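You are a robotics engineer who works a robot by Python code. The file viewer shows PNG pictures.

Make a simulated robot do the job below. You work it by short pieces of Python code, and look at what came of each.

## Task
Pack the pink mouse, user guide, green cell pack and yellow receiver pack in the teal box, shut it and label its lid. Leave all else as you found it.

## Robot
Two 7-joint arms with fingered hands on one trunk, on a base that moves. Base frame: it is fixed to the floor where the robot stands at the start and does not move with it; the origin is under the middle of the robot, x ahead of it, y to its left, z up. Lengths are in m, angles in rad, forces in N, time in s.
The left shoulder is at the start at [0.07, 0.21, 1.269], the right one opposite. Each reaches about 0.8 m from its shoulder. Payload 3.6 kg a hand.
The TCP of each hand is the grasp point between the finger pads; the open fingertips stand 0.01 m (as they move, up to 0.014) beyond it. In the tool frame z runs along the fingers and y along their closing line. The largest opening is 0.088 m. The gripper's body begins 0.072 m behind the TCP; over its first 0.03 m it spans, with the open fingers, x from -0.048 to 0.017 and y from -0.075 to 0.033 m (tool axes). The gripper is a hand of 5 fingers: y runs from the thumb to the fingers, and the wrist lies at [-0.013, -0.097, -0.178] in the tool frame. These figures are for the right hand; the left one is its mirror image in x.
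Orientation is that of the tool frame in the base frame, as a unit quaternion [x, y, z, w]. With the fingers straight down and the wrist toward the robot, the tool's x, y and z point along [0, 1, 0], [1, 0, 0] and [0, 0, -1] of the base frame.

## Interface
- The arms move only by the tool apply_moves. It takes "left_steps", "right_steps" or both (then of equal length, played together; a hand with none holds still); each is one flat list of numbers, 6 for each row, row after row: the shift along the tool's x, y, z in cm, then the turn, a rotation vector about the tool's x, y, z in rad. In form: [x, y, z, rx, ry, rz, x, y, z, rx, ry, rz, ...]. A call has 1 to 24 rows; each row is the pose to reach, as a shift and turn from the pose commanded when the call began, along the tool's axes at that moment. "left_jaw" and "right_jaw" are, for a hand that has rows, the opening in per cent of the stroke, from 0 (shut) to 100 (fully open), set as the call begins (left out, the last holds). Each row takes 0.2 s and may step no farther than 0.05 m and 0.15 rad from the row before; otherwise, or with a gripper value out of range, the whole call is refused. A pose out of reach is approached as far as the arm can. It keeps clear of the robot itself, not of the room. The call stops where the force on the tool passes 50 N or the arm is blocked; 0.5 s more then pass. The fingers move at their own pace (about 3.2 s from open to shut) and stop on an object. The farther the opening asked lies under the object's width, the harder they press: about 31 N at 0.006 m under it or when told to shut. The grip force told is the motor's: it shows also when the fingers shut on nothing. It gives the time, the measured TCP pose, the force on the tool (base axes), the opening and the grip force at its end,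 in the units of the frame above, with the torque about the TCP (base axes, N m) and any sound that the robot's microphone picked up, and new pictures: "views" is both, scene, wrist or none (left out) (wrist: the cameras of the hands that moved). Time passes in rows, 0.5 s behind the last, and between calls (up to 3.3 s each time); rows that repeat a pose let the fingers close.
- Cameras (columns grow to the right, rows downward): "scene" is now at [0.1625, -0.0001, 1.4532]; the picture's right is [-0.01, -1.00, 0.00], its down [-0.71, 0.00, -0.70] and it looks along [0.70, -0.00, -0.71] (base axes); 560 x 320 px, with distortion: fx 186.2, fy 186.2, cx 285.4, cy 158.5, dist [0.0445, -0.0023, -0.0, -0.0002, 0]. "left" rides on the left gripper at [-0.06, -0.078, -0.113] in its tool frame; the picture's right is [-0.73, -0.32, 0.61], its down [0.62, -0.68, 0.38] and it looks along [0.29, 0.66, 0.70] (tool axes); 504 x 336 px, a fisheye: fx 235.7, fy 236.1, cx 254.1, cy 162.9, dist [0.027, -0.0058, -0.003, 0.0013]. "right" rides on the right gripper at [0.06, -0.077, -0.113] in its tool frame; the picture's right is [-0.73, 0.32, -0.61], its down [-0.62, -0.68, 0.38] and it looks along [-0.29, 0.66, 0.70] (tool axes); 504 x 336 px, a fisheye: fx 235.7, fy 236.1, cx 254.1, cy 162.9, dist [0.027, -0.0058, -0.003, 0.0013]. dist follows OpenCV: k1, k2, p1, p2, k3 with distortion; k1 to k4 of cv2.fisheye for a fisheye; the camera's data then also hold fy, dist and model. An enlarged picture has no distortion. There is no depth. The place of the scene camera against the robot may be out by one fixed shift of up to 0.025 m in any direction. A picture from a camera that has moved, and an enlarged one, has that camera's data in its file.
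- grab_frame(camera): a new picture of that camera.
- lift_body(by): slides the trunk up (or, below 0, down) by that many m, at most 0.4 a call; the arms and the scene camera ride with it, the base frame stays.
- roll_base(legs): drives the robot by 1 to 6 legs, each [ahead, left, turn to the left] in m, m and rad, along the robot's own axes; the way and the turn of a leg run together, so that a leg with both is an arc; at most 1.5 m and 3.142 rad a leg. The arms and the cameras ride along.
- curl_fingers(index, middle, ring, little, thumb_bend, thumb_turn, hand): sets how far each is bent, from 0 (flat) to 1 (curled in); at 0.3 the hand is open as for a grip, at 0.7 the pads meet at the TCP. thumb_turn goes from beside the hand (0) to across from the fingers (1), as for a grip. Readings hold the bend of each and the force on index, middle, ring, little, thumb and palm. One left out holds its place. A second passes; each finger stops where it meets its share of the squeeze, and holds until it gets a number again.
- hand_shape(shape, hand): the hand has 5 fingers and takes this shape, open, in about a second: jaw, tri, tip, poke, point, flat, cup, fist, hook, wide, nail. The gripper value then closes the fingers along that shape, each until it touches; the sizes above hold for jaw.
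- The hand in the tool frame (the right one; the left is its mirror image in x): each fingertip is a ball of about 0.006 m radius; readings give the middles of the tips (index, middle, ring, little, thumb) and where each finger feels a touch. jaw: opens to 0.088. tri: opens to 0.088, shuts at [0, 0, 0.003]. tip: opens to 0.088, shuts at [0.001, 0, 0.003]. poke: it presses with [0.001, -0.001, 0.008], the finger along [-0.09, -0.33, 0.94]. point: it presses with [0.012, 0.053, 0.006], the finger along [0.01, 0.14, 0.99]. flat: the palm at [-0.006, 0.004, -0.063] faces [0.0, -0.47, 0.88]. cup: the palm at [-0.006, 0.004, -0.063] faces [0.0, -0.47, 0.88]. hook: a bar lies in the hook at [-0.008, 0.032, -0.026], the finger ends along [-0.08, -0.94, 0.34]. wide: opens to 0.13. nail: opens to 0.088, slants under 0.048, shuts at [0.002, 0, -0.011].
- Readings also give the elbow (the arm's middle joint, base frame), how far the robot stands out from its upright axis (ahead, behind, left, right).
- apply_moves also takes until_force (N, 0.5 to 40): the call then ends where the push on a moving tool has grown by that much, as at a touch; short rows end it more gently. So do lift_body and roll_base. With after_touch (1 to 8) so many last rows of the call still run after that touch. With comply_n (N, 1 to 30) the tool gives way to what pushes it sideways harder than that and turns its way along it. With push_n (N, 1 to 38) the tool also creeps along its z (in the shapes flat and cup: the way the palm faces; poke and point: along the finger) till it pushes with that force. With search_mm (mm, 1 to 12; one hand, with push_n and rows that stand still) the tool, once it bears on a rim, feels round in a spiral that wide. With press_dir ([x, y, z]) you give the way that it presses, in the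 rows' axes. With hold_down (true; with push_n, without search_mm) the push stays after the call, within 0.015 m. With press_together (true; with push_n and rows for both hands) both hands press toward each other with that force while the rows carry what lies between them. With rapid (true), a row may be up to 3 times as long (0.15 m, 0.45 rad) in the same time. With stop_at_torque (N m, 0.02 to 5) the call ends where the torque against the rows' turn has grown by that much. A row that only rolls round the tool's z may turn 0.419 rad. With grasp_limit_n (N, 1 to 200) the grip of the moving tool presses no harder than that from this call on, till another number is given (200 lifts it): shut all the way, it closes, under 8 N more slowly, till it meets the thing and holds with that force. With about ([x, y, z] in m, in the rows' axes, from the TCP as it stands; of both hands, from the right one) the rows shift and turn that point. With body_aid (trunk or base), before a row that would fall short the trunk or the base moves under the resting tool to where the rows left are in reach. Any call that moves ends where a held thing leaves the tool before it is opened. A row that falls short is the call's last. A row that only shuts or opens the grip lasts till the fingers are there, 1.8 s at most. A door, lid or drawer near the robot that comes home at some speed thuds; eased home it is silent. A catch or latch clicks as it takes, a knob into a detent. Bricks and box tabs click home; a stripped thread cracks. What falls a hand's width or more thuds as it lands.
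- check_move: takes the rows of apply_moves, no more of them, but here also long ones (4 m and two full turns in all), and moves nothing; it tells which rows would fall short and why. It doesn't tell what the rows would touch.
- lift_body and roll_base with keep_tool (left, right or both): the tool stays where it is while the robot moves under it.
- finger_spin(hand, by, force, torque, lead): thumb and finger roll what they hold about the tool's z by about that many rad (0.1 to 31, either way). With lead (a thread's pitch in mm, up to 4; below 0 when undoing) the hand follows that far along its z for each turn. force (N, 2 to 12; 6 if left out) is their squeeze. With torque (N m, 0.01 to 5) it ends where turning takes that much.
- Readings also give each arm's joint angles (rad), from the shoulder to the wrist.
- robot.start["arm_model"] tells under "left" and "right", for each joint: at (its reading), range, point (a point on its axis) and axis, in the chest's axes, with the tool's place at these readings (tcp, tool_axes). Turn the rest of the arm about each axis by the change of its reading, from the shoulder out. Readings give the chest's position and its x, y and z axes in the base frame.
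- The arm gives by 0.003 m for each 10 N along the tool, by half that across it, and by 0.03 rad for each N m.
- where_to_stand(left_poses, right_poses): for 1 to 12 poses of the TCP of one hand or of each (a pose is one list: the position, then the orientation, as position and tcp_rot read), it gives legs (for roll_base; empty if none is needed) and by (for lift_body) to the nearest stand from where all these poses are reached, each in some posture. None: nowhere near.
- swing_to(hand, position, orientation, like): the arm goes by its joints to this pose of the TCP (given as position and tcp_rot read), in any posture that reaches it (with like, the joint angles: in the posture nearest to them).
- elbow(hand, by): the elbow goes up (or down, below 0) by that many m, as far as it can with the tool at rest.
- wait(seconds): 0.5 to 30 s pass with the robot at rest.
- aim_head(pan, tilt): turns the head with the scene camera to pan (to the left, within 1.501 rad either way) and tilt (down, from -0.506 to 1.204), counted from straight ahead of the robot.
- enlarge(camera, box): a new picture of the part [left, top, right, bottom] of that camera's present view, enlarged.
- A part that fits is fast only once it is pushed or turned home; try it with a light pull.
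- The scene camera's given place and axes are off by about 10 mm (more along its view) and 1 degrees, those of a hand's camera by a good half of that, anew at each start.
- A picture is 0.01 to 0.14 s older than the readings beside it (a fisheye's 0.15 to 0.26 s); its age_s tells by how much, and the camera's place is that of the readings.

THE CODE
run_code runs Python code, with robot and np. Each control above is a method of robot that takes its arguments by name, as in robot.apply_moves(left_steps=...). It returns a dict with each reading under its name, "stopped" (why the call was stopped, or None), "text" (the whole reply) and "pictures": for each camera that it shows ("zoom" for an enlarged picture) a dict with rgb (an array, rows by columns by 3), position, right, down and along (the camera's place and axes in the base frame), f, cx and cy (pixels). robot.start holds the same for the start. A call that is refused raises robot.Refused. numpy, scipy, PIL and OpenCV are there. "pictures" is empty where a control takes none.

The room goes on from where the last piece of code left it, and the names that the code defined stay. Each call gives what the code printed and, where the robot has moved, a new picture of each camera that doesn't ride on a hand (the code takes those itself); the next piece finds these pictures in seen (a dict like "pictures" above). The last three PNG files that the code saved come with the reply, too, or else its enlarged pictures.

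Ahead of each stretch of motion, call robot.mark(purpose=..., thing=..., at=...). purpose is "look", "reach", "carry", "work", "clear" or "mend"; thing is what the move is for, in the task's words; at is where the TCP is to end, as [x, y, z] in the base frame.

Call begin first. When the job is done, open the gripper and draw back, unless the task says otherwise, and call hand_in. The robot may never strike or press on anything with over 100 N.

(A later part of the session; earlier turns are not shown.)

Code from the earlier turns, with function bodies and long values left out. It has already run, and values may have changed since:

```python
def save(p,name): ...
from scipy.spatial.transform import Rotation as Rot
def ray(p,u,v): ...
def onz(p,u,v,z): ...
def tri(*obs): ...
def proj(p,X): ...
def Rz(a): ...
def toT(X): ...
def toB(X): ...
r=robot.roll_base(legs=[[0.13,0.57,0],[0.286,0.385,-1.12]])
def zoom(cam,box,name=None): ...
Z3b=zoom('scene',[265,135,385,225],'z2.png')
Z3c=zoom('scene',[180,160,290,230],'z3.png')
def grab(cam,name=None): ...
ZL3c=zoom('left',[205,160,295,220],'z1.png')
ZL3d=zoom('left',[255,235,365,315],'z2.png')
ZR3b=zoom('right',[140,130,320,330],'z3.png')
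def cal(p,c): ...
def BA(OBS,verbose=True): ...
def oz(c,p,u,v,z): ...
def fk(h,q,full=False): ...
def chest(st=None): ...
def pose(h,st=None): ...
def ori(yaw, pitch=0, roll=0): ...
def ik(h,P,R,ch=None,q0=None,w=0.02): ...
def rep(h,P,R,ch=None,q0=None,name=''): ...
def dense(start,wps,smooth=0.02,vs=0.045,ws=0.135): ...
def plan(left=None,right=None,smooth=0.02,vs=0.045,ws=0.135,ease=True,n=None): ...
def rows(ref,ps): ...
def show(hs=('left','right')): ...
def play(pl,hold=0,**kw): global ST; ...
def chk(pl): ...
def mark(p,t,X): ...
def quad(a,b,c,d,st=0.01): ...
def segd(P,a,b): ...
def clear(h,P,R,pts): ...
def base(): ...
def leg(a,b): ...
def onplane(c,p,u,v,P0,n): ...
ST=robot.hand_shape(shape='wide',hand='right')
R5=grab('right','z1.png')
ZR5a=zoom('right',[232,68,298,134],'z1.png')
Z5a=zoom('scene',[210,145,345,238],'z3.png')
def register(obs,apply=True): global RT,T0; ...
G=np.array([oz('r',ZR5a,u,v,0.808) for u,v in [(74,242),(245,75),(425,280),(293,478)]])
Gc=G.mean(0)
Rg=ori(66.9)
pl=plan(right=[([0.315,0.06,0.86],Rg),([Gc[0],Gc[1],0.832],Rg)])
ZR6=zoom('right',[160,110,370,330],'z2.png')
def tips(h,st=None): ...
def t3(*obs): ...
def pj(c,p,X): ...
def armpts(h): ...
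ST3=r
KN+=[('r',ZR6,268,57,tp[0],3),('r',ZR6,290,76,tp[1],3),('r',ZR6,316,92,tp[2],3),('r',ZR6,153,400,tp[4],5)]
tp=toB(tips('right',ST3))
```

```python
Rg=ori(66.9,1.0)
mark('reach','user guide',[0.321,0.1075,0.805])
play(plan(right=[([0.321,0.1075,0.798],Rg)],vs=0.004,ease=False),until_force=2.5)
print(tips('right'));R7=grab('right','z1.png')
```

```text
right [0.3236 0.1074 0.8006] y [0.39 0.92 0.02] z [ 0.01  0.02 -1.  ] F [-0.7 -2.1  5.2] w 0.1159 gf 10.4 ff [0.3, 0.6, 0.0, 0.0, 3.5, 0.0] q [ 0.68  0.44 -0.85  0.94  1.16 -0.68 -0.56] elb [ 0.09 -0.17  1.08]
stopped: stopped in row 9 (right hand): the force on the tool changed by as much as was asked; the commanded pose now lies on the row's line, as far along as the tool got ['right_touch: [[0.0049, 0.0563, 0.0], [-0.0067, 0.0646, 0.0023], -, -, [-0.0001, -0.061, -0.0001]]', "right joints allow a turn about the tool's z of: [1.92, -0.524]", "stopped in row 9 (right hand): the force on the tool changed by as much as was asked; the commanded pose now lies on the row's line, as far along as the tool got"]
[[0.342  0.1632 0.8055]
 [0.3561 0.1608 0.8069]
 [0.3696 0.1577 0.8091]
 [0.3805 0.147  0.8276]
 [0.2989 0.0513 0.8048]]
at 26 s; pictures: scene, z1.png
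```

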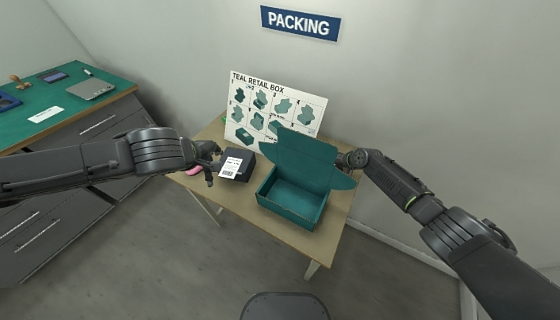

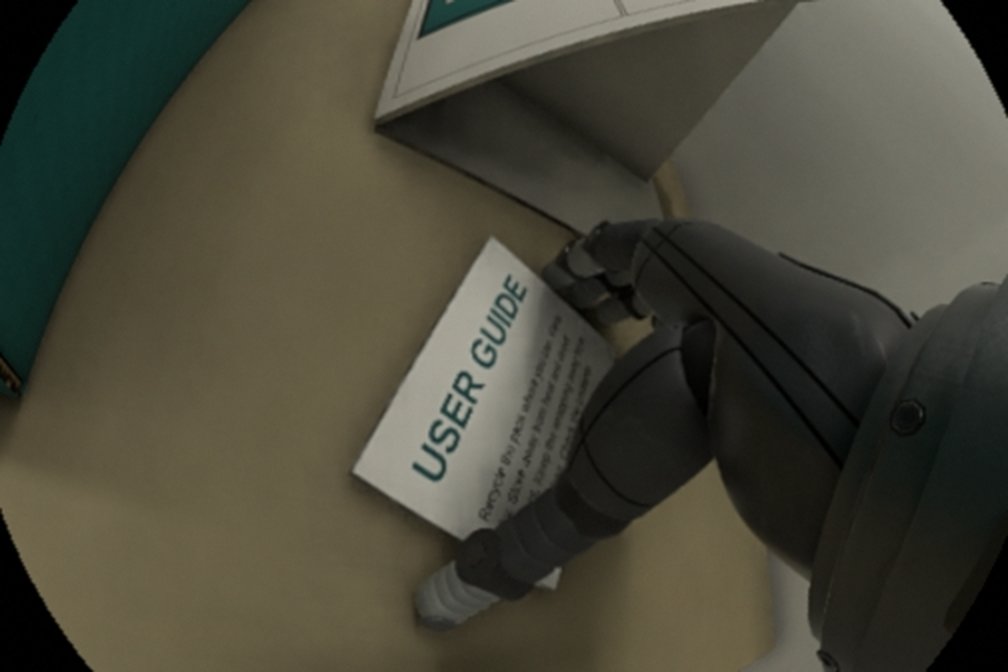

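```python
ST=robot.apply_moves(right_steps=[0,0,-0.1,0,0,0, 0,0,-0.2,0,0,0]+[0,0,-0.3,0,0,0]*6,right_jaw=55,grasp_limit_n=12,push_n=2)
show(['right']);print(tips('right'));R7=grab('right','z1.png')
```

```text
right [0.3222 0.1071 0.8067] y [0.39 0.92 0.02] z [ 0.01  0.02 -1.  ] F [ 0.1 -0.4  4.2] w 0.0951 gf 11.7 ff [5.9, 2.3, 1.3, 0.1, 10.7, 0.1] q [ 0.68  0.46 -0.85  0.97  1.14 -0.69 -0.54] elb [ 0.09 -0.18  1.08]
stopped: None ['left_mean force: [0.32, -0.25, 0.03]', 'right_mean force: [-0.97, -0.4, 3.95]', 'right_touch: [[0.0047, 0.0508, 0.0026], [-0.0099, 0.0511, 0.0022], [-0.0227, 0.0517, 0.0022], -, [0.0001, -0.0499, -0.0002]]', "right joints allow a turn about the tool's z of: [1.92, -0.524]"]
[[0.3393 0.159  0.8077]
 [0.3532 0.1538 0.8068]
 [0.364  0.1457 0.8083]
 [0.3743 0.1374 0.8235]
 [0.3012 0.0577 0.8061]]
at 28 s; pictures: scene, z1.png
```

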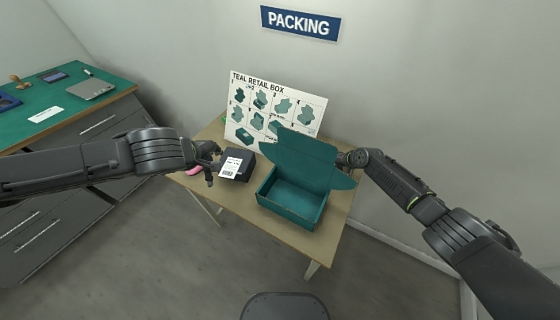

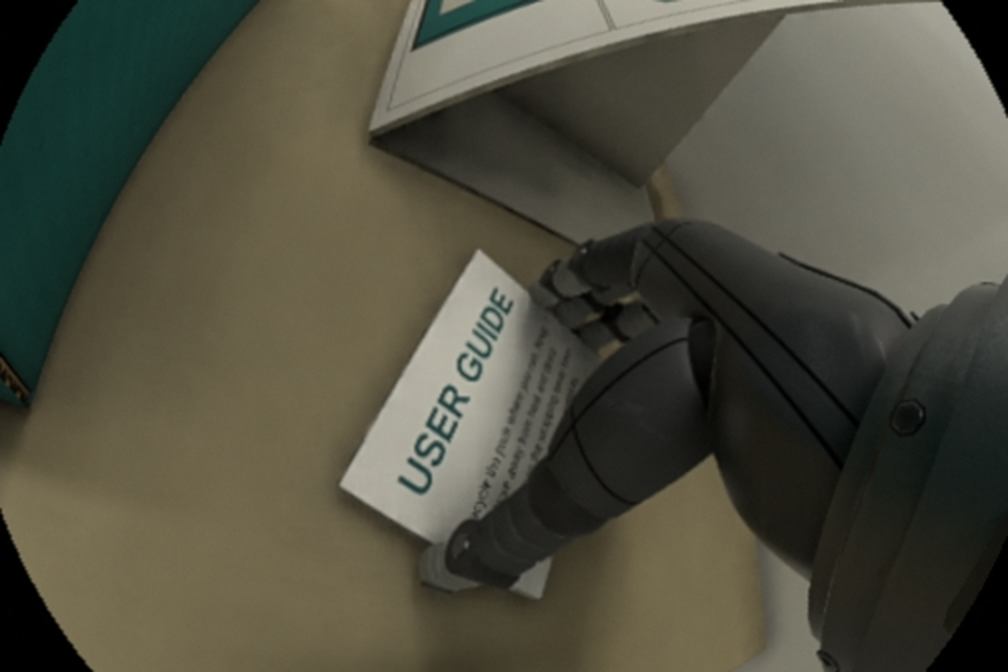

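```python
mark('carry','user guide',[0.11,0.17,0.812])
P,R=pose('right')
play({'right':[(P+[0,0,.006],R),(P+[0,0,.014],R),(P+[0,-.005,.024],R),(P+[0,-.025,.032],R),(P+[0,-.045,.035],R)]})
R7=grab('right','z1.png')
pl=plan(right=[([0.30,-0.085,0.85],ori(75)),([0.09,-0.085,0.87],ori(86)),([0.085,-0.02,0.925],ori(90)),([0.105,0.17,0.92],ori(91.5,1))],smooth=0.015,vs=0.035);chk(pl)
q=np.array(ST['right_joint angles'])
for P,R in pl['right']:
    q,e,a,pts=ik('right',P,R,None,q);print(P.round(3),q.round(2),clear('right',P,R,pts))
```

```text
right [0.3219 0.0829 0.8371] y [0.39 0.92 0.02] z [ 0.01  0.01 -1.  ] F [ 0.7 -0.3  0.1] w 0.0695 gf 0.1 ff [0.0, 0.0, 0.1, 0.0, 0.0, 0.1] q [ 0.65  0.58 -0.83  1.16  1.12 -0.76 -0.45] elb [ 0.09 -0.22  1.09]
stopped: stopped in row 5 (right hand): the held thing left the tool; the commanded pose is now the measured one ["right joints allow a turn about the tool's z of: [1.571, -0.698]", 'stopped in row 5 (right hand): the held thing left the tool; the commanded pose is now the measured one']
every row is in reach
right fingertips at the last pose, as now bent (base frame): [[0.693, 0.246, 0.918], [0.7, 0.234, 0.918], [0.706, 0.221, 0.921], [0.713, 0.21, 0.934], [0.62, 0.203, 0.917]]
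[0.319 0.063 0.839] [ 0.62  0.62 -0.82  1.2   1.17 -0.77 -0.49] {'upper': (0.211, 'lid'), 'fore': (0.054, 'lid'), 'wrist': (0.066, 'lid'), 'cam': (0.018, 'lid')}
[0.315 0.029 0.841] [ 0.57  0.71 -0.79  1.26  1.24 -0.77 -0.56] {'upper': (0.24, 'lid'), 'fore': (0.075, 'lid'), 'wrist': (0.074, 'lid'), 'cam': (0.023, 'lid')}
[ 0.31  -0.005  0.844] [ 0.52  0.8  -0.76  1.32  1.33 -0.78 -0.64] {'upper': (0.268, 'lid'), 'fore': (0.097, 'lid'), 'wrist': (0.084, 'lid'), 'cam': (0.047, 'lid')}
[ 0.306 -0.039  0.846] [ 0.46  0.88 -0.73  1.35  1.42 -0.79 -0.74] {'upper': (0.295, 'lid'), 'fore': (0.123, 'lid'), 'wrist': (0.097, 'lid'), 'cam': (0.079, 'lid')}
[ 0.3   -0.072  0.849] [ 0.4   0.95 -0.69  1.38  1.52 -0.79 -0.84] {'upper': (0.32, 'lid'), 'fore': (0.148, 'lid'), 'wrist': (0.114, 'lid'), 'cam': (0.111, 'lid')}
[ 0.277 -0.085  0.852] [ 0.32  1.02 -0.68  1.49  1.54 -0.76 -0.84] {'upper': (0.343, 'lid'), 'fore': (0.152, 'lid'), 'wrist': (0.11, 'lid'), 'cam': (0.123, 'lid')}
[ 0.243 -0.085  0.855] [ 0.24  1.1  -0.68  1.63  1.52 -0.7  -0.77] {'upper': (0.362, 'lid'), 'fore': (0.144, 'lid'), 'wrist': (0.094, 'lid'), 'cam': (0.127, 'lid')}
[ 0.208 -0.085  0.859] [ 0.16  1.17 -0.69  1.77  1.47 -0.63 -0.7 ] {'upper': (0.377, 'lid'), 'fore': (0.14, 'lid'), 'wrist': (0.084, 'lid'), 'cam': (0.138, 'lid')}
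[ 0.174 -0.085  0.862] [ 0.09  1.23 -0.7   1.89  1.4  -0.57 -0.62] {'upper': (0.388, 'lid'), 'fore': (0.141, 'lid'), 'wrist': (0.082, 'lid'), 'cam': (0.153, 'lid')}
[ 0.139 -0.085  0.865] [ 0.02  1.28 -0.71  2.    1.3  -0.52 -0.52] {'upper': (0.39, 'lid'), 'fore': (0.148, 'lid'), 'wrist': (0.088, 'lid'), 'cam': (0.173, 'lid')}
[ 0.106 -0.084  0.869] [-0.05  1.32 -0.71  2.11  1.17 -0.48 -0.41] {'upper': (0.392, 'lid'), 'fore': (0.158, 'lid'), 'wrist': (0.1, 'lid'), 'cam': (0.194, 'lid')}
[ 0.089 -0.07   0.883] [-0.06  1.31 -0.69  2.18  1.08 -0.53 -0.31] {'upper': (0.392, 'lid'), 'fore': (0.156, 'lid'), 'wrist': (0.097, 'lid'), 'cam': (0.196, 'lid')}
[ 0.087 -0.044  0.905] [ 0.02  1.26 -0.68  2.24  1.06 -0.67 -0.27] {'upper': (0.39, 'lid'), 'fore': (0.145, 'lid'), 'wrist': (0.081, 'lid'), 'cam': (0.184, 'lid')}
[ 0.086 -0.016  0.922] [ 0.11  1.17 -0.69  2.26  1.04 -0.8  -0.24] {'upper': (0.38, 'lid'), 'fore': (0.135, 'lid'), 'wrist': (0.068, 'lid'), 'cam': (0.173, 'lid')}
[0.089 0.018 0.924] [ 0.2   1.03 -0.72  2.23  1.   -0.92 -0.21] {'upper': (0.354, 'lid'), 'fore': (0.116, 'lid'), 'wrist': (0.054, 'lid'), 'cam': (0.157, 'lid')}
[0.093 0.052 0.923] [ 0.29  0.91 -0.77  2.17  0.95 -1.   -0.19] {'upper': (0.32, 'lid'), 'fore': (0.097, 'lid'), 'wrist': (0.045, 'lid'), 'cam': (0.144, 'lid')}
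[0.096 0.086 0.922] [ 0.36  0.79 -0.8   2.1   0.91 -1.06 -0.18] {'upper': (0.283, 'lid'), 'fore': (0.068, 'lid'), 'wrist': (0.037, 'lid'), 'cam': (0.135, 'lid')}
[0.1   0.121 0.921] [ 0.43  0.68 -0.84  2.02  0.88 -1.09 -0.17] {'upper': (0.247, 'lid'), 'fore': (0.043, 'lid'), 'wrist': (0.029, 'lid'), 'cam': (0.119, 'lid')}
[0.103 0.155 0.92 ] [ 0.49  0.57 -0.87  1.93  0.86 -1.12 -0.18] {'upper': (0.214, 'lid'), 'fore': (0.024, 'lid'), 'wrist': (0.024, 'lid'), 'cam': (0.106, 'lid')}
[0.105 0.17  0.92 ] [ 0.51  0.53 -0.88  1.88  0.85 -1.12 -0.18] {'upper': (0.2, 'lid'), 'fore': (0.02, 'lid'), 'wrist': (0.022, 'lid'), 'cam': (0.102, 'lid')}
at 30 s; pictures: scene, z1.png
```

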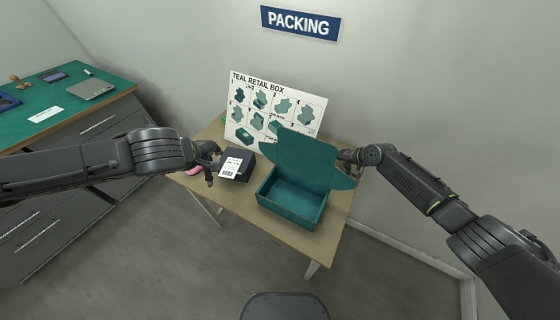

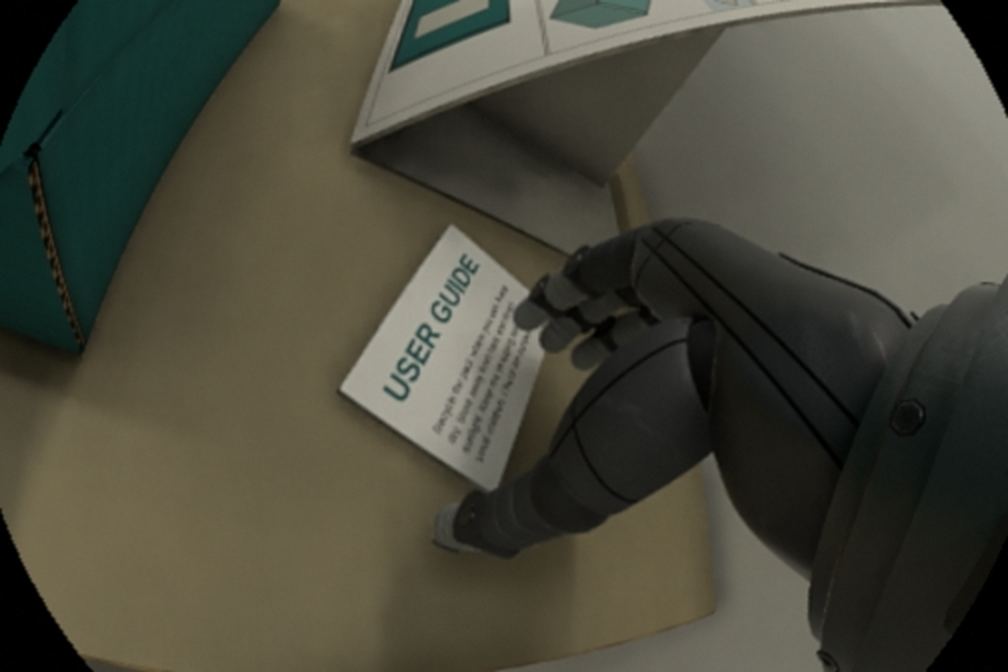

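```python
ZR7=zoom('right',[160,100,290,255],'z1.png')
G2=np.array([oz('r',R7,u/2,v/2,0.805) for u,v in [(340,389),(451,225),(492,490)]]);print(G2,(G2[1]+G2[2])/2)
print([oz('r',ZR6,*b,.805) for b in [(33,267),(166,64),(272,152)]])
zoom('right',[205,235,265,295],'z2.png');zoom('right',[250,120,320,190],'z3.png');print(ST['right_fingertips'],ST['right_bend'])
```

```text
[[0.2736 0.0838 0.805 ]
 [0.3119 0.1778 0.805 ]
 [0.3383 0.0584 0.805 ]] [0.3251 0.1181 0.805 ]
[array([0.2713, 0.0749, 0.805 ]), array([0.3113, 0.1685, 0.805 ]), array([0.3772, 0.1417, 0.805 ])]
[[0.0044, 0.042, 0.0033], [-0.0094, 0.0419, 0.0028], [-0.0229, 0.0421, -0.0009], [-0.0363, 0.0441, -0.0133], [-0.0001, -0.0434, 0.0021]] [0.38, 0.37, 0.38, 0.37, 0.39, 0.98]
at 30 s; pictures: z1.png, z2.png, z3.png
```

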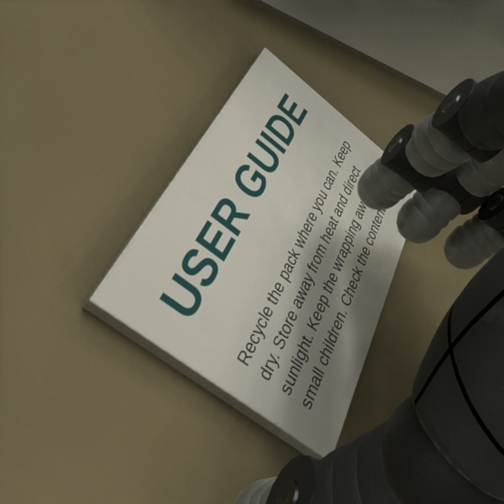

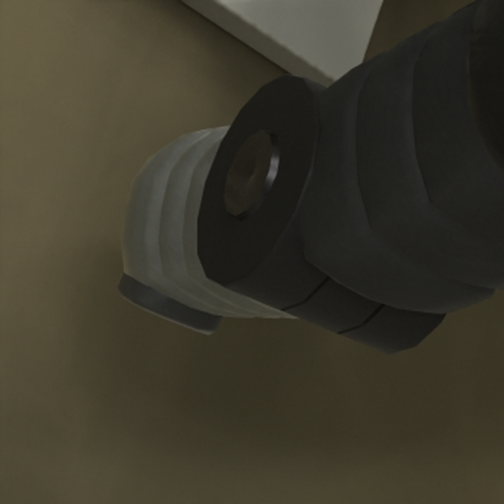

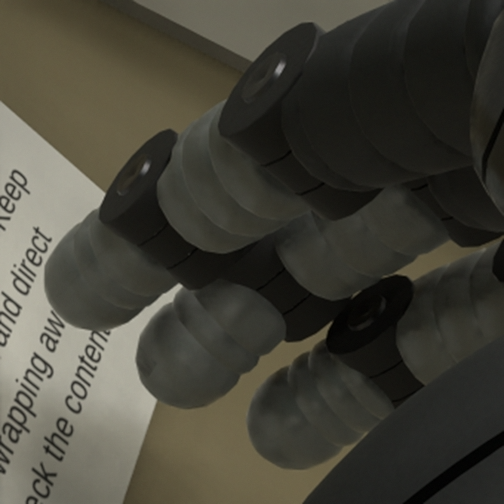

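```python
Gc=(G2[1]+G2[2])/2;Rg=ori(68,0.2)
Pg=Gc+Rg[:,0]*0.002
mark('mend','user guide',[Pg[0],Pg[1],0.803])
play(plan(right=[([Pg[0],Pg[1]-0.005,0.825],Rg),([Pg[0],Pg[1],0.815],Rg)],vs=0.009),right_jaw=87)
R8=grab('right');ZR8=zoom('right',[160,110,370,330],'z1.png');print(tips('right'))
```

```text
right [0.3233 0.1181 0.8146] y [ 0.37  0.93 -0.  ] z [-0. -0. -1.] F [0.1 0.4 0.5] w 0.1122 gf 0.0 ff [0.0, 0.1, 0.1, 0.1, 0.0, 0.1] q [ 0.71  0.43 -0.86  0.96  1.13 -0.74 -0.53] elb [ 0.09 -0.17  1.08]
stopped: None ["right joints allow a turn about the tool's z of: [1.92, -0.524]"]
[[0.3421 0.1771 0.82  ]
 [0.3558 0.1736 0.8182]
 [0.3684 0.1685 0.8219]
 [0.3781 0.1573 0.8374]
 [0.3013 0.061  0.8214]]
at 31 s; pictures: scene, z1.png
```

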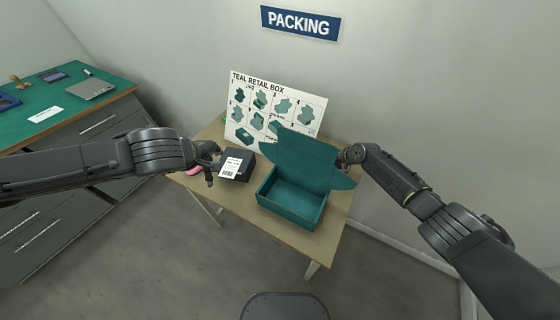

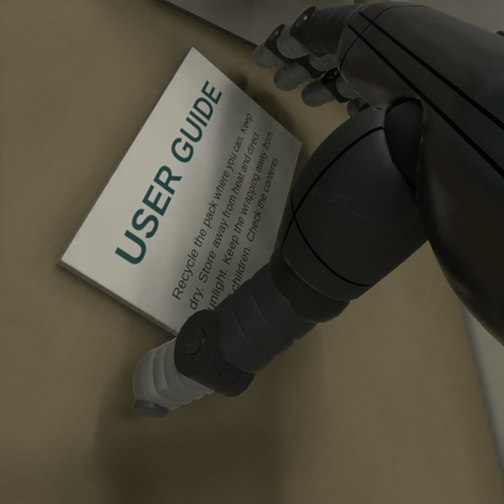

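```python
Rg2=ori(68,0.5)@Rot.from_euler('y',-4.5,degrees=True).as_matrix()
play(plan(right=[([Pg[0]-0.001,Pg[1],0.799],Rg2)],vs=0.003,ease=False,n=1)|{'right':[(np.array([Pg[0]-0.001,Pg[1],z]),Rg2) for z in (0.809,0.806,0.804,0.802,0.8005,0.799,0.7975)]},until_force=2.0)
print(tips('right'))
ST=robot.apply_moves(right_steps=[0,0,0,0,0,0]*8,right_jaw=55,grasp_limit_n=5,push_n=3)
show(['right']);print(tips('right'),ST['right_fingertips']);ZR9=zoom('right',[160,110,370,330],'z1.png');zoom('right',[250,110,320,180],'z2.png')
```

```text
right [0.3214 0.1199 0.8002] y [0.37 0.93 0.01] z [ 0.07 -0.01 -1.  ] F [0.4 0.7 1.3] w 0.1132 gf 0.1 ff [0.0, 0.1, 0.0, 0.0, 0.9, 0.0] q [ 0.68  0.42 -0.88  0.96  1.03 -0.65 -0.5 ] elb [ 0.09 -0.17  1.08]
stopped: stopped in row 7 (right hand): the force on the tool changed by as much as was asked; the commanded pose now lies on the row's line, as far along as the tool got ['right_touch: [-, -, -, -, [0.0011, -0.0638, 0.0]]', "right joints allow a turn about the tool's z of: [1.92, -0.524]", "stopped in row 7 (right hand): the force on the tool changed by as much as was asked; the commanded pose now lies on the row's line, as far along as the tool got"]
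[[0.3397 0.179  0.8063]
 [0.3535 0.1755 0.8056]
 [0.3657 0.1704 0.8103]
 [0.3747 0.1618 0.8274]
 [0.2973 0.0605 0.805 ]]
right [0.3207 0.1194 0.8058] y [0.37 0.93 0.02] z [ 0.07 -0.01 -1.  ] F [ 0.5 -0.   1.4] w 0.0913 gf 5.0 ff [4.1, 0.9, 1.7, 0.0, 6.0, 0.0] q [ 0.68  0.44 -0.88  0.99  1.02 -0.66 -0.48] elb [ 0.09 -0.17  1.08]
stopped: None ['left_mean force: [-0.13, 0.06, -0.03]', 'right_mean force: [-0.62, 0.33, 4.63]', 'right_touch: [[0.0047, 0.0493, 0.002], [-0.0091, 0.05, 0.0032], [-0.0229, 0.0502, 0.004], -, [0.0002, -0.051, -0.0004]]', "right joints allow a turn about the tool's z of: [1.92, -0.524]"]
[[0.3357 0.1703 0.8055]
 [0.3493 0.1659 0.8061]
 [0.3607 0.1583 0.8088]
 [0.37   0.1487 0.8243]
 [0.3    0.0686 0.8059]] [[0.0052, 0.0528, 0.0008], [-0.0091, 0.0538, 0.0012], [-0.0226, 0.0511, -0.0005], [-0.0359, 0.0459, -0.0152], [0.0001, -0.0549, -0.001]]
at 36 s; pictures: scene, z1.png, z2.png
```

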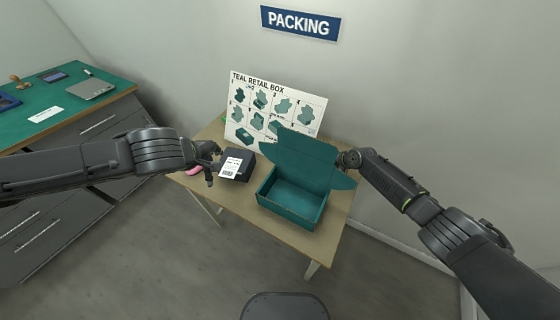

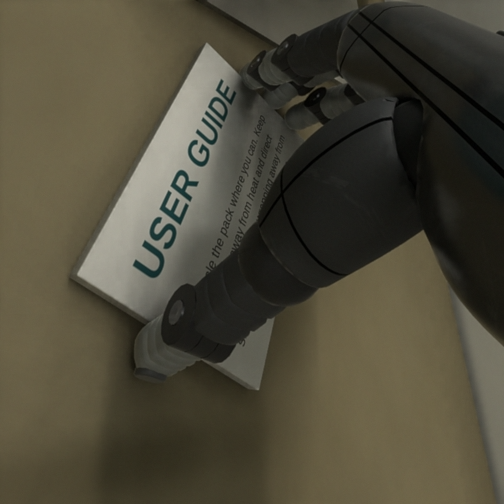

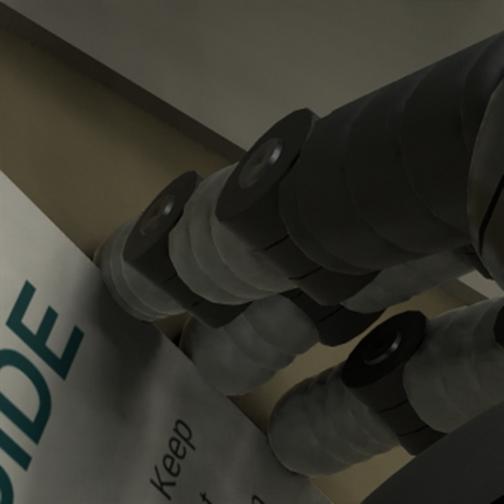

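```python
print(ST['right_bend'])
ST=robot.curl_fingers(ring=0.12,little=0.15,hand='right');show(['right']);print(tips('right'),ST['right_fingertips'],ST['right_bend'])
if ST['right_finger forces'][4]>2.5:
    mark('carry','user guide',[0.11,0.17,0.812])
    P,R=pose('right')
    play({'right':[(P+[0,0,z],R) for z in (0.003,0.008,0.014)]});print(ST['right_fingertips'])
ZR9=zoom('right',[160,110,370,330],'z1.png');zoom('right',[250,110,320,180],'z2.png');zoom('right',[195,245,265,315],'z3.png')
```

```text
[0.27, 0.27, 0.29, 0.33, 0.23, 0.97]
right [0.3207 0.1195 0.8056] y [0.38 0.93 0.01] z [ 0.07 -0.01 -1.  ] F [-0.2  0.8  2.2] w 0.0935 gf 5.0 ff [4.2, 0.8, 0.0, 0.0, 5.0, 0.1] q [ 0.68  0.44 -0.88  0.99  1.02 -0.66 -0.48] elb [ 0.09 -0.17  1.08]
stopped: None ['left_mean force: [-0.1, -0.12, 0.04]', 'right_mean force: [-0.39, 0.05, 2.23]', 'right_touch: [[0.0043, 0.0494, 0.0009], [-0.0091, 0.0504, 0.0027], -, -, [0.0004, -0.0517, 0.0007]]']
[[0.3358 0.1704 0.8052]
 [0.3494 0.166  0.8059]
 [0.3662 0.1653 0.8107]
 [0.3752 0.1541 0.8283]
 [0.2999 0.0687 0.8058]] [[0.0052, 0.0528, 0.0008], [-0.0091, 0.0538, 0.0012], [-0.0253, 0.0596, -0.0024], [-0.0391, 0.0528, -0.0191], [0.0001, -0.0549, -0.001]] [0.26, 0.27, 0.22, 0.24, 0.17, 0.97]
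right [0.3212 0.1194 0.8192] y [0.38 0.93 0.01] z [ 0.07 -0.01 -1.  ] F [-0.3  0.3  0.8] w 0.0822 gf 0.0 ff [0.1, 0.0, 0.0, 0.0, 0.0, 0.1] q [ 0.68  0.46 -0.87  1.05  1.   -0.7  -0.43] elb [ 0.09 -0.18  1.08]
stopped: stopped in row 3 (right hand): the held thing left the tool; the commanded pose is now the measured one ["right joints allow a turn about the tool's z of: [2.094, -0.698]", 'stopped in row 3 (right hand): the held thing left the tool; the commanded pose is now the measured one']
[[0.0048, 0.0507, 0.0018], [-0.0093, 0.0526, 0.0007], [-0.0251, 0.0689, -0.0078], [-0.037, 0.0478, -0.0144], [-0.0001, -0.0452, 0.0019]]
at 38 s; pictures: scene, z1.png, z2.png, z3.png
```

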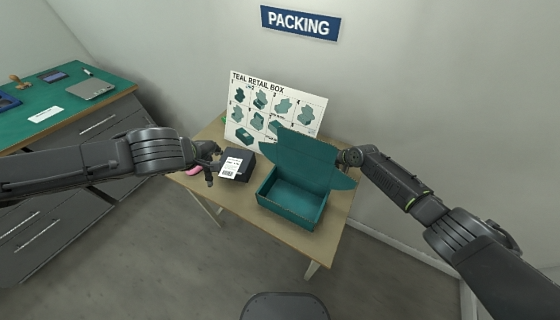

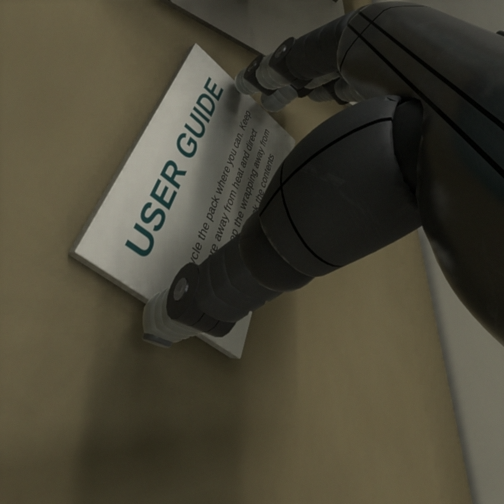

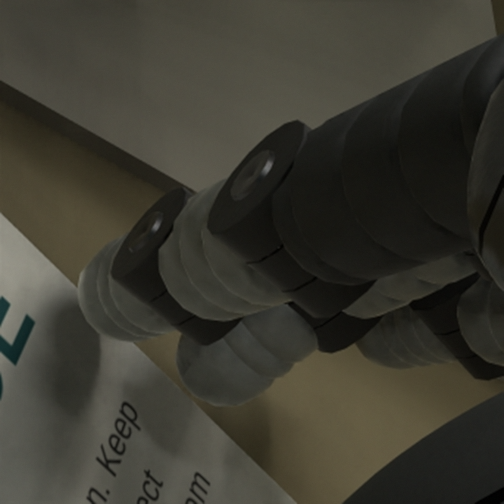

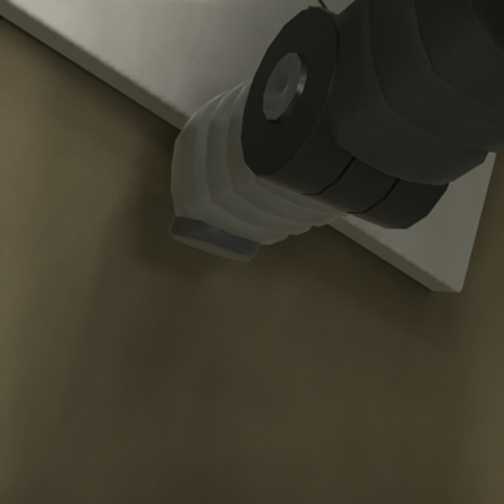

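```python
print([oz('r',R7,u/2,v/2,.80) for u,v in [(712,610),(600,642),(470,668),(100,657)]])
print([oz('r',R5,u/2,v/2,.80) for u,v in [(75,105),(300,208),(450,280),(600,352)]])
print([oz('s',Z5a,u,v,.80) for u,v in [(496,316),(530,215),(545,165)]])
G3=np.array([oz('r',ZR9,u,v,0.805) for u,v in [(72,252),(195,42),(241,357)]]);print(G3,(G3[1]+G3[2])/2,np.degrees(np.arctan2(*(G3[1]-G3[0])[[1,0]])))
c,C=chest()
for dz in (0,-0.06,-0.12):
  for yaw,p in [(68,60),(55,60),(55,70),(45,65)]:
    P=[0.26,-0.03,0.803];R=ori(yaw,p)
    q,e,a,pts=ik('right',P,R,(c+[0,0,dz],C));print(dz,yaw,p,q.round(2),round(e,3),round(a,3),pts[3].round(2),clear('right',P,R,pts)['cam'],(P+R@[.06,-.077,-.113]).round(3))
  for P,R in [([0.11,0.2,0.88],ori(90,30)),([0.11,0.15,0.98],ori(85,35))]:
    q,e,a,pts=ik('right',P,R,(c+[0,0,dz],C));print('  place',q.round(2),round(e,3),round(a,3),pts[3].round(2),clear('right',P,R,pts))
```

```text
[array([ 0.5069, -0.0056,  0.8   ]), array([ 0.4024, -0.0078,  0.8   ]), array([ 0.3325, -0.0104,  0.8   ]), array([ 0.2102, -0.0147,  0.8   ])]
[array([-0.0087, -0.0151,  0.8   ]), array([ 0.1542, -0.009 ,  0.8   ]), array([ 0.2618, -0.0058,  0.8   ]), array([ 0.4049, -0.0004,  0.8   ])]
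[array([ 0.0905, -0.0151,  0.8   ]), array([ 0.207 , -0.0118,  0.8   ]), array([ 0.2729, -0.0082,  0.8   ])]
[[0.2782 0.0869 0.805 ]
 [0.3158 0.1832 0.805 ]
 [0.3461 0.0617 0.805 ]] [0.331  0.1224 0.805 ] 68.63926938002074
0 68 60 [ 0.21  0.26  0.37  0.61  2.08 -1.39 -2.28] 0.0 0.001 [-0.02 -0.2   1.01] (0.175, 'lid') [ 0.153 -0.134  0.793]
0 55 60 [ 0.23  0.7  -1.04  0.9   0.71  1.07  0.19] 0.0 0.0 [ 0.01 -0.29  1.05] (0.157, 'box') [ 0.133 -0.107  0.793]
0 55 70 [ 0.3   0.49 -0.98  0.48  0.59  1.39  0.31] 0.0 0.002 [ 0.01 -0.23  1.03] (0.157, 'box') [ 0.135 -0.104  0.769]
0 45 65 [ 0.15  0.6  -0.89  0.89  0.77  1.11  0.04] 0.0 0.0 [-0.01 -0.28  1.03] (0.133, 'box') [ 0.122 -0.083  0.781]
  place [ 0.35  0.57 -0.91  1.67  1.34 -0.39 -0.78] 0.0 0.0 [ 0.03 -0.24  1.04] {'upper': (0.238, 'lid'), 'fore': (0.017, 'lid'), 'wrist': (0.018, 'lid'), 'cam': (0.033, 'box')}
  place [ 0.23  0.8  -0.74  2.07  1.05 -0.4  -0.33] 0.0 0.0 [ 0.03 -0.31  1.07] {'upper': (0.304, 'lid'), 'fore': (0.073, 'lid'), 'wrist': (0.03, 'lid'), 'cam': (0.127, 'lid')}
-0.06 68 60 [ 0.35  0.9  -1.17  1.1   0.62  1.05  0.34] 0.0 0.0 [ 0.04 -0.32  1.04] (0.175, 'lid') [ 0.153 -0.134  0.793]
-0.06 55 60 [ 0.14  0.89 -0.93  1.28  0.79  0.89  0.08] 0.0 0.0 [ 0.01 -0.34  1.02] (0.157, 'box') [ 0.133 -0.107  0.793]
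-0.06 55 70 [ 0.17  0.77 -0.95  1.07  0.72  1.14  0.14] 0.0 0.0 [ 0.01 -0.31  1.  ] (0.157, 'box') [ 0.135 -0.104  0.769]
-0.06 45 65 [ 0.01  0.76 -0.75  1.29  0.84  0.91 -0.09] 0.0 0.0 [-0.02 -0.33  0.99] (0.133, 'box') [ 0.122 -0.083  0.781]
  place [ 0.39  0.63 -0.88  1.85  1.12 -0.48 -0.46] 0.0 0.0 [ 0.04 -0.25  1.  ] {'upper': (0.234, 'lid'), 'fore': (0.017, 'lid'), 'wrist': (0.018, 'lid'), 'cam': (0.033, 'box')}
  place [ 0.26  0.79 -0.62  2.21  0.99 -0.58 -0.18] 0.0 0.0 [ 0.03 -0.31  1.02] {'upper': (0.287, 'lid'), 'fore': (0.073, 'lid'), 'wrist': (0.03, 'lid'), 'cam': (0.127, 'lid')}
-0.12 68 60 [-0.04  0.2   0.44  1.4   1.96 -1.18 -1.75] 0.0 0.0 [-0.09 -0.23  0.87] (0.175, 'lid') [ 0.153 -0.134  0.793]
-0.12 55 60 [ 0.05  1.03 -0.82  1.56  0.9   0.76 -0.01] 0.0 0.0 [ 0.01 -0.37  1.  ] (0.157, 'box') [ 0.133 -0.107  0.793]
-0.12 55 70 [ 0.08  0.93 -0.84  1.4   0.8   0.98  0.06] 0.0 0.0 [ 0.01 -0.35  0.97] (0.157, 'box') [ 0.135 -0.104  0.769]
-0.12 45 65 [-0.12  0.86 -0.57  1.58  0.92  0.75 -0.18] 0.0 0.0 [-0.03 -0.36  0.96] (0.133, 'box') [ 0.122 -0.083  0.781]
  place [ 0.43  0.65 -0.8   2.    1.03 -0.63 -0.28] 0.0 0.0 [ 0.05 -0.25  0.94] {'upper': (0.228, 'lid'), 'fore': (0.017, 'lid'), 'wrist': (0.018, 'lid'), 'cam': (0.033, 'box')}
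  place [ 0.36  0.79 -0.55  2.31  1.   -0.74 -0.04] 0.0 0.0 [ 0.05 -0.3   0.97] {'upper': (0.265, 'lid'), 'fore': (0.073, 'lid'), 'wrist': (0.03, 'lid'), 'cam': (0.127, 'lid')}
at 38 s; pictures: none, as the robot has not moved
```

```python
Gc=(G3[1]+G3[2])/2;Rg=ori(68,0.5)
Pd=Gc+Rg[:,1]*0.016+Rg[:,0]*0.002
mark('mend','user guide',[Pd[0],Pd[1],0.814])
play({'right':[(np.array([*(pose('right')[0][:2]*(1-f)+Pd[:2]*f),z]),Rg) for f,z in ((.15,.822),(.35,.823),(.55,.823),(.75,.823),(.9,.822),(1,.820))]},right_jaw=26,grasp_limit_n=200)
play({'right':[(np.array([Pd[0],Pd[1],z]),Rg) for z in (0.8175,0.8155,0.814,0.8125,0.811,0.8095)]},until_force=2.0);print(tips('right'))
mark('work','user guide',[Pd[0]-0.005,Pd[1]-0.08,0.814])
P,R=pose('right')
play(plan(right=[(P+[-0.005,-0.08,0],R)],vs=0.012),push_n=2.5)
R10=grab('right','z1.png')
```

```text
right [0.3344 0.1379 0.8183] y [0.38 0.93 0.01] z [ 0.01  0.01 -1.  ] F [-0.2 -0.   1.1] w 0.0338 gf 0.2 ff [0.1, 0.0, 0.0, 0.0, 0.0, 0.0] q [ 0.77  0.35 -0.84  0.82  1.16 -0.72 -0.61] elb [ 0.1  -0.14  1.09]
stopped: None ["right joints allow a turn about the tool's z of: [1.745, -0.349]"]
right [0.3368 0.138  0.8154] y [0.38 0.93 0.  ] z [-0.  0. -1.] F [-0.4 -0.1  0.3] w 0.0351 gf 0.0 ff [0.2, 0.0, 0.0, 0.1, 0.1, 0.0] q [ 0.78  0.34 -0.84  0.77  1.18 -0.73 -0.64] elb [ 0.1  -0.13  1.1 ]
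stopped: stopped in row 6 (right hand): the force on the tool changed by as much as was asked; the commanded pose now lies on the row's line, as far along as the tool got ["right joints allow a turn about the tool's z of: [1.745, -0.175]", "stopped in row 6 (right hand): the force on the tool changed by as much as was asked; the commanded pose now lies on the row's line, as far along as the tool got"]
[[0.3404 0.1611 0.8121]
 [0.3535 0.156  0.8125]
 [0.3667 0.1517 0.8156]
 [0.3787 0.1482 0.8254]
 [0.3276 0.1151 0.8133]]
right [0.332  0.0574 0.8141] y [0.37 0.93 0.01] z [-0.    0.01 -1.  ] F [-0.2  0.9  1.6] w 0.0349 gf 0.0 ff [0.0, 1.8, 0.0, 0.0, 0.0, 0.0] q [ 0.63  0.56 -0.78  1.04  1.23 -0.75 -0.65] elb [ 0.09 -0.21  1.08]
stopped: None ['right_touch: [-, [-0.0062, 0.0215, 0.0096], -, -, -]', "right joints allow a turn about the tool's z of: [2.269, -0.524]"]
at 44 s; pictures: scene, z1.png
```

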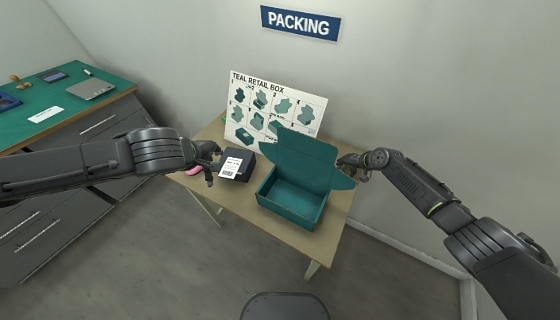

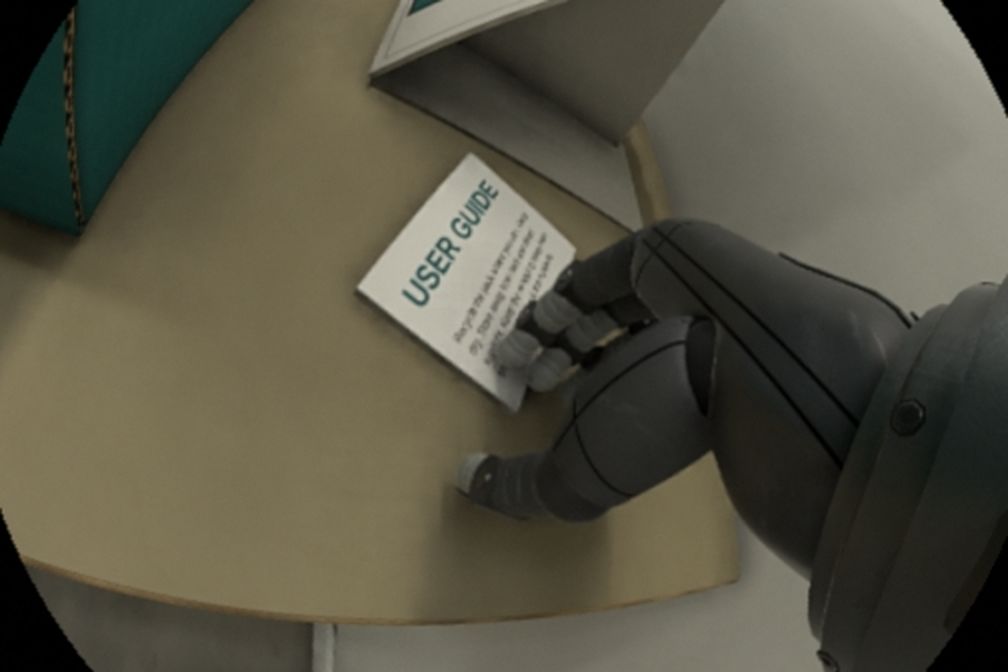

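```python
G4=np.array([oz('r',R10,u/2,v/2,0.805) for u,v in [(358,288),(471,152),(517,409),(577,250)]]);print(G4,(G4[1]+G4[2])/2,np.degrees(np.arctan2(*(G4[1]-G4[0])[[1,0]])))
print([oz('r',R10,u/2,v/2,.80) for u,v in [(22,556),(250,611),(450,621),(737,579)]]);print(tips('right'))
```

```text
[[0.2778 0.0858 0.805 ]
 [0.3146 0.1816 0.805 ]
 [0.3437 0.0612 0.805 ]
 [0.3818 0.1551 0.805 ]] [0.3292 0.1214 0.805 ] 68.940890631588
[array([ 0.2029, -0.0159,  0.8   ]), array([ 0.2635, -0.0144,  0.8   ]), array([ 0.323 , -0.0129,  0.8   ]), array([ 0.5094, -0.0071,  0.8   ])]
[[0.3354 0.0799 0.8114]
 [0.3487 0.0755 0.8113]
 [0.362  0.0712 0.8144]
 [0.3739 0.0677 0.8241]
 [0.3229 0.0345 0.8119]]
at 44 s; pictures: none, as the robot has not moved
```

```python
Gc=(G4[1]+G4[2])/2;Rg=ori(69,0.5)@Rot.from_euler('y',-2,degrees=True).as_matrix()
Pg=Gc+Rg[:,0]*0.003
mark('mend','user guide',[Pg[0],Pg[1],0.802])
P,R=pose('right')
pl=plan(right=[(P+[0,0.005,0.012],None),([Pg[0],Pg[1],0.824],Rg),([Pg[0],Pg[1],0.815],Rg)],smooth=0.003,vs=0.008)
play(pl,right_jaw=88);print(tips('right'),Pg)
if ST['right_grip_width']>0.108:
    play({'right':[(np.array([Pg[0],Pg[1],z]),Rg) for z in (0.810,0.806,0.803,0.801,0.7995)]},until_force=4.0);print(tips('right'))
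    ST=robot.apply_moves(right_steps=[0,0,0,0,0,0]*6,right_jaw=68,grasp_limit_n=4,push_n=3);show(['right']);print(tips('right'))
R10=grab('right','z1.png')
```

```text
right [0.3259 0.1226 0.8142] y [0.36 0.93 0.  ] z [ 0.04 -0.01 -1.  ] F [ 0.2 -0.8 -0.1] w 0.1081 gf 0.1 ff [0.0, 0.0, 0.0, 0.1, 0.0, 0.0] q [ 0.7   0.41 -0.83  0.95  1.08 -0.73 -0.55] elb [ 0.09 -0.16  1.08]
stopped: None ["right joints allow a turn about the tool's z of: [1.92, -0.524]"]
[[0.3427 0.1821 0.8183]
 [0.3566 0.1782 0.8199]
 [0.3695 0.1732 0.8232]
 [0.3809 0.1663 0.8405]
 [0.3029 0.0627 0.8199]] [0.3264 0.1225 0.8049]
right [0.3275 0.1215 0.7986] y [0.36 0.93 0.02] z [ 0.04  0.   -1.  ] F [-0.1 -0.   2.4] w 0.1147 gf 0.1 ff [0.0, 0.5, 0.0, 0.0, 1.6, 0.1] q [ 0.7   0.38 -0.82  0.86  1.12 -0.69 -0.64] elb [ 0.08 -0.15  1.08]
stopped: None ['right_touch: [-, [-0.0057, 0.0657, 0.0002], -, -, [0.0005, -0.0644, -0.0014]]', "right joints allow a turn about the tool's z of: [1.92, -0.349]"]
[[0.3456 0.1832 0.8065]
 [0.3584 0.177  0.8051]
 [0.3712 0.1719 0.8084]
 [0.3826 0.1647 0.8256]
 [0.3043 0.0616 0.8035]]
right [0.3267 0.1235 0.8049] y [0.36 0.93 0.02] z [ 0.04  0.   -1.  ] F [-0.3 -0.5  3.3] w 0.0939 gf 4.3 ff [3.5, 1.5, 1.1, 0.0, 6.1, 0.0] q [ 0.7   0.39 -0.82  0.89  1.11 -0.7  -0.61] elb [ 0.09 -0.15  1.08]
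stopped: None ['left_mean force: [-0.02, -0.39, 0.01]', 'right_mean force: [-0.78, -0.05, 5.25]', 'right_touch: [[0.0045, 0.0493, 0.0016], [-0.0058, 0.0571, 0.006], [-0.0228, 0.0494, 0.0021], -, [0.0005, -0.0525, 0.0012]]', "right joints allow a turn about the tool's z of: [1.92, -0.349]"]
[[0.3413 0.1757 0.8054]
 [0.3562 0.1725 0.806 ]
 [0.3659 0.1628 0.8076]
 [0.3768 0.1547 0.8228]
 [0.3061 0.0711 0.8054]]
at 50 s; pictures: scene, z1.png
```

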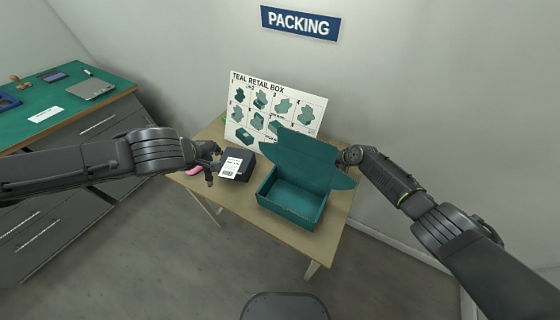

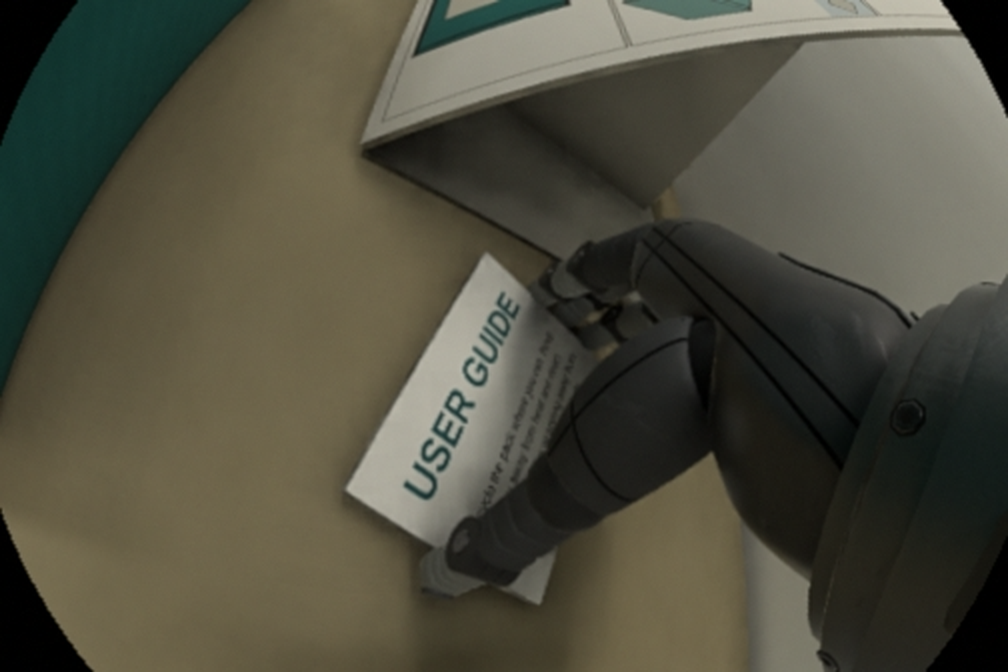

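```python
P,R=pose('right')
mark('work','user guide',[0.312,0.008,P[2]])
play(plan(right=[([0.312,0.008,P[2]-0.001],R)],vs=0.012),push_n=3);print(tips('right'))
R11=grab('right','z1.png')
```

```text
right [0.3115 0.0085 0.8041] y [0.36 0.93 0.02] z [ 0.04  0.01 -1.  ] F [-0.2  1.1  3.3] w 0.0939 gf 3.9 ff [4.4, 2.1, 1.6, 0.0, 5.6, 0.0] q [ 0.48  0.69 -0.74  1.21  1.24 -0.7  -0.67] elb [ 0.06 -0.26  1.08]
stopped: None ['right_touch: [[0.0046, 0.0501, 0.0009], [-0.0065, 0.0588, 0.007], [-0.0214, 0.0487, 0.0027], -, [0.0003, -0.0502, -0.0005]]', "right joints allow a turn about the tool's z of: [2.793, -0.873]"]
[[ 0.3261  0.0606  0.8049]
 [ 0.341   0.0574  0.8056]
 [ 0.3507  0.0478  0.8072]
 [ 0.3616  0.0396  0.8224]
 [ 0.2923 -0.0441  0.8034]]
at 53 s; pictures: scene, z1.png
```

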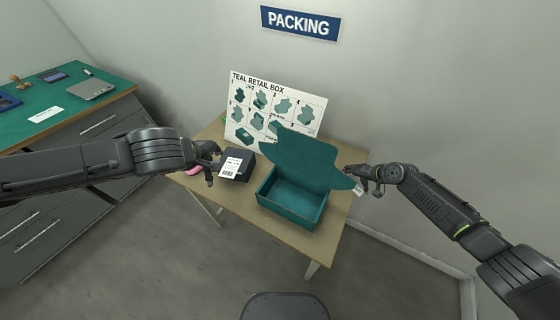

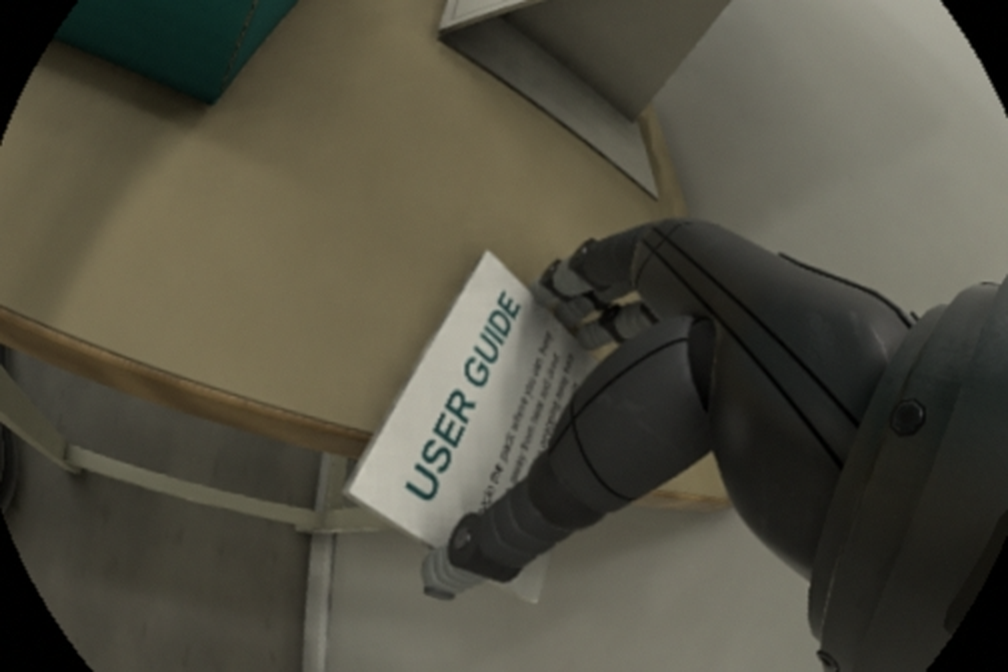

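```python
P,R=pose('right');ax=np.array([np.cos(np.radians(69)),np.sin(np.radians(69)),0])
mark('reach','user guide',[0.304,-0.026,0.804])
play({'right':[(P,R),(P+[0,0,0.001],R),(P+[0,0,0.003],ori(69,4)),(P+[0,0,0.004]-ax*0.001,ori(69,11)),(P+[0,0,0.004]-ax*0.006,ori(68,18)),(P+[0,0,0.004]-ax*0.014,ori(68,25)),(P+[0,0,0.004]-ax*0.022,ori(67,30))]},right_jaw=85)
if not ST['stopped']:
    ST=robot.lift_body(by=-0.10,keep_tool='right');show()
R12=grab('right','z1.png')
```

```text
right [ 0.3046 -0.0138  0.8081] y [0.34 0.8  0.5 ] z [ 0.2   0.46 -0.87] F [1.  0.1 0. ] w 0.1099 gf 0.0 ff [0.0, 0.0, 0.0, 0.0, 0.0, 0.0] q [ 0.16  0.57 -0.24  1.12  1.98 -0.68 -1.63] elb [-0.   -0.28  1.04]
stopped: None ["right joints allow a turn about the tool's z of: [0.524, -1.92]"]
left [0.0095 0.3644 0.9402] y [ 0.88  0.48 -0.  ] z [-0. -0. -1.] F [-0.5 -0.5 -0.7] w 0.0876 gf 0.0 ff [0.0, 0.0, 0.0, 0.0, 0.0, 0.0] q [ 1.22  1.08 -1.46  2.32  0.69 -1.35  1.32] elb [-0.32  0.5   1.14]
right [ 0.3052 -0.0149  0.8084] y [0.34 0.8  0.49] z [ 0.19  0.46 -0.87] F [-0.4 -0.4 -0.5] w 0.1099 gf 0.1 ff [0.0, 0.1, 0.0, 0.0, 0.0, 0.0] q [ 0.11  0.84 -0.34  1.52  1.89 -0.52 -1.19] elb [ 0.01 -0.34  0.99]
stopped: None []
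at 58 s; pictures: scene, z1.png
```

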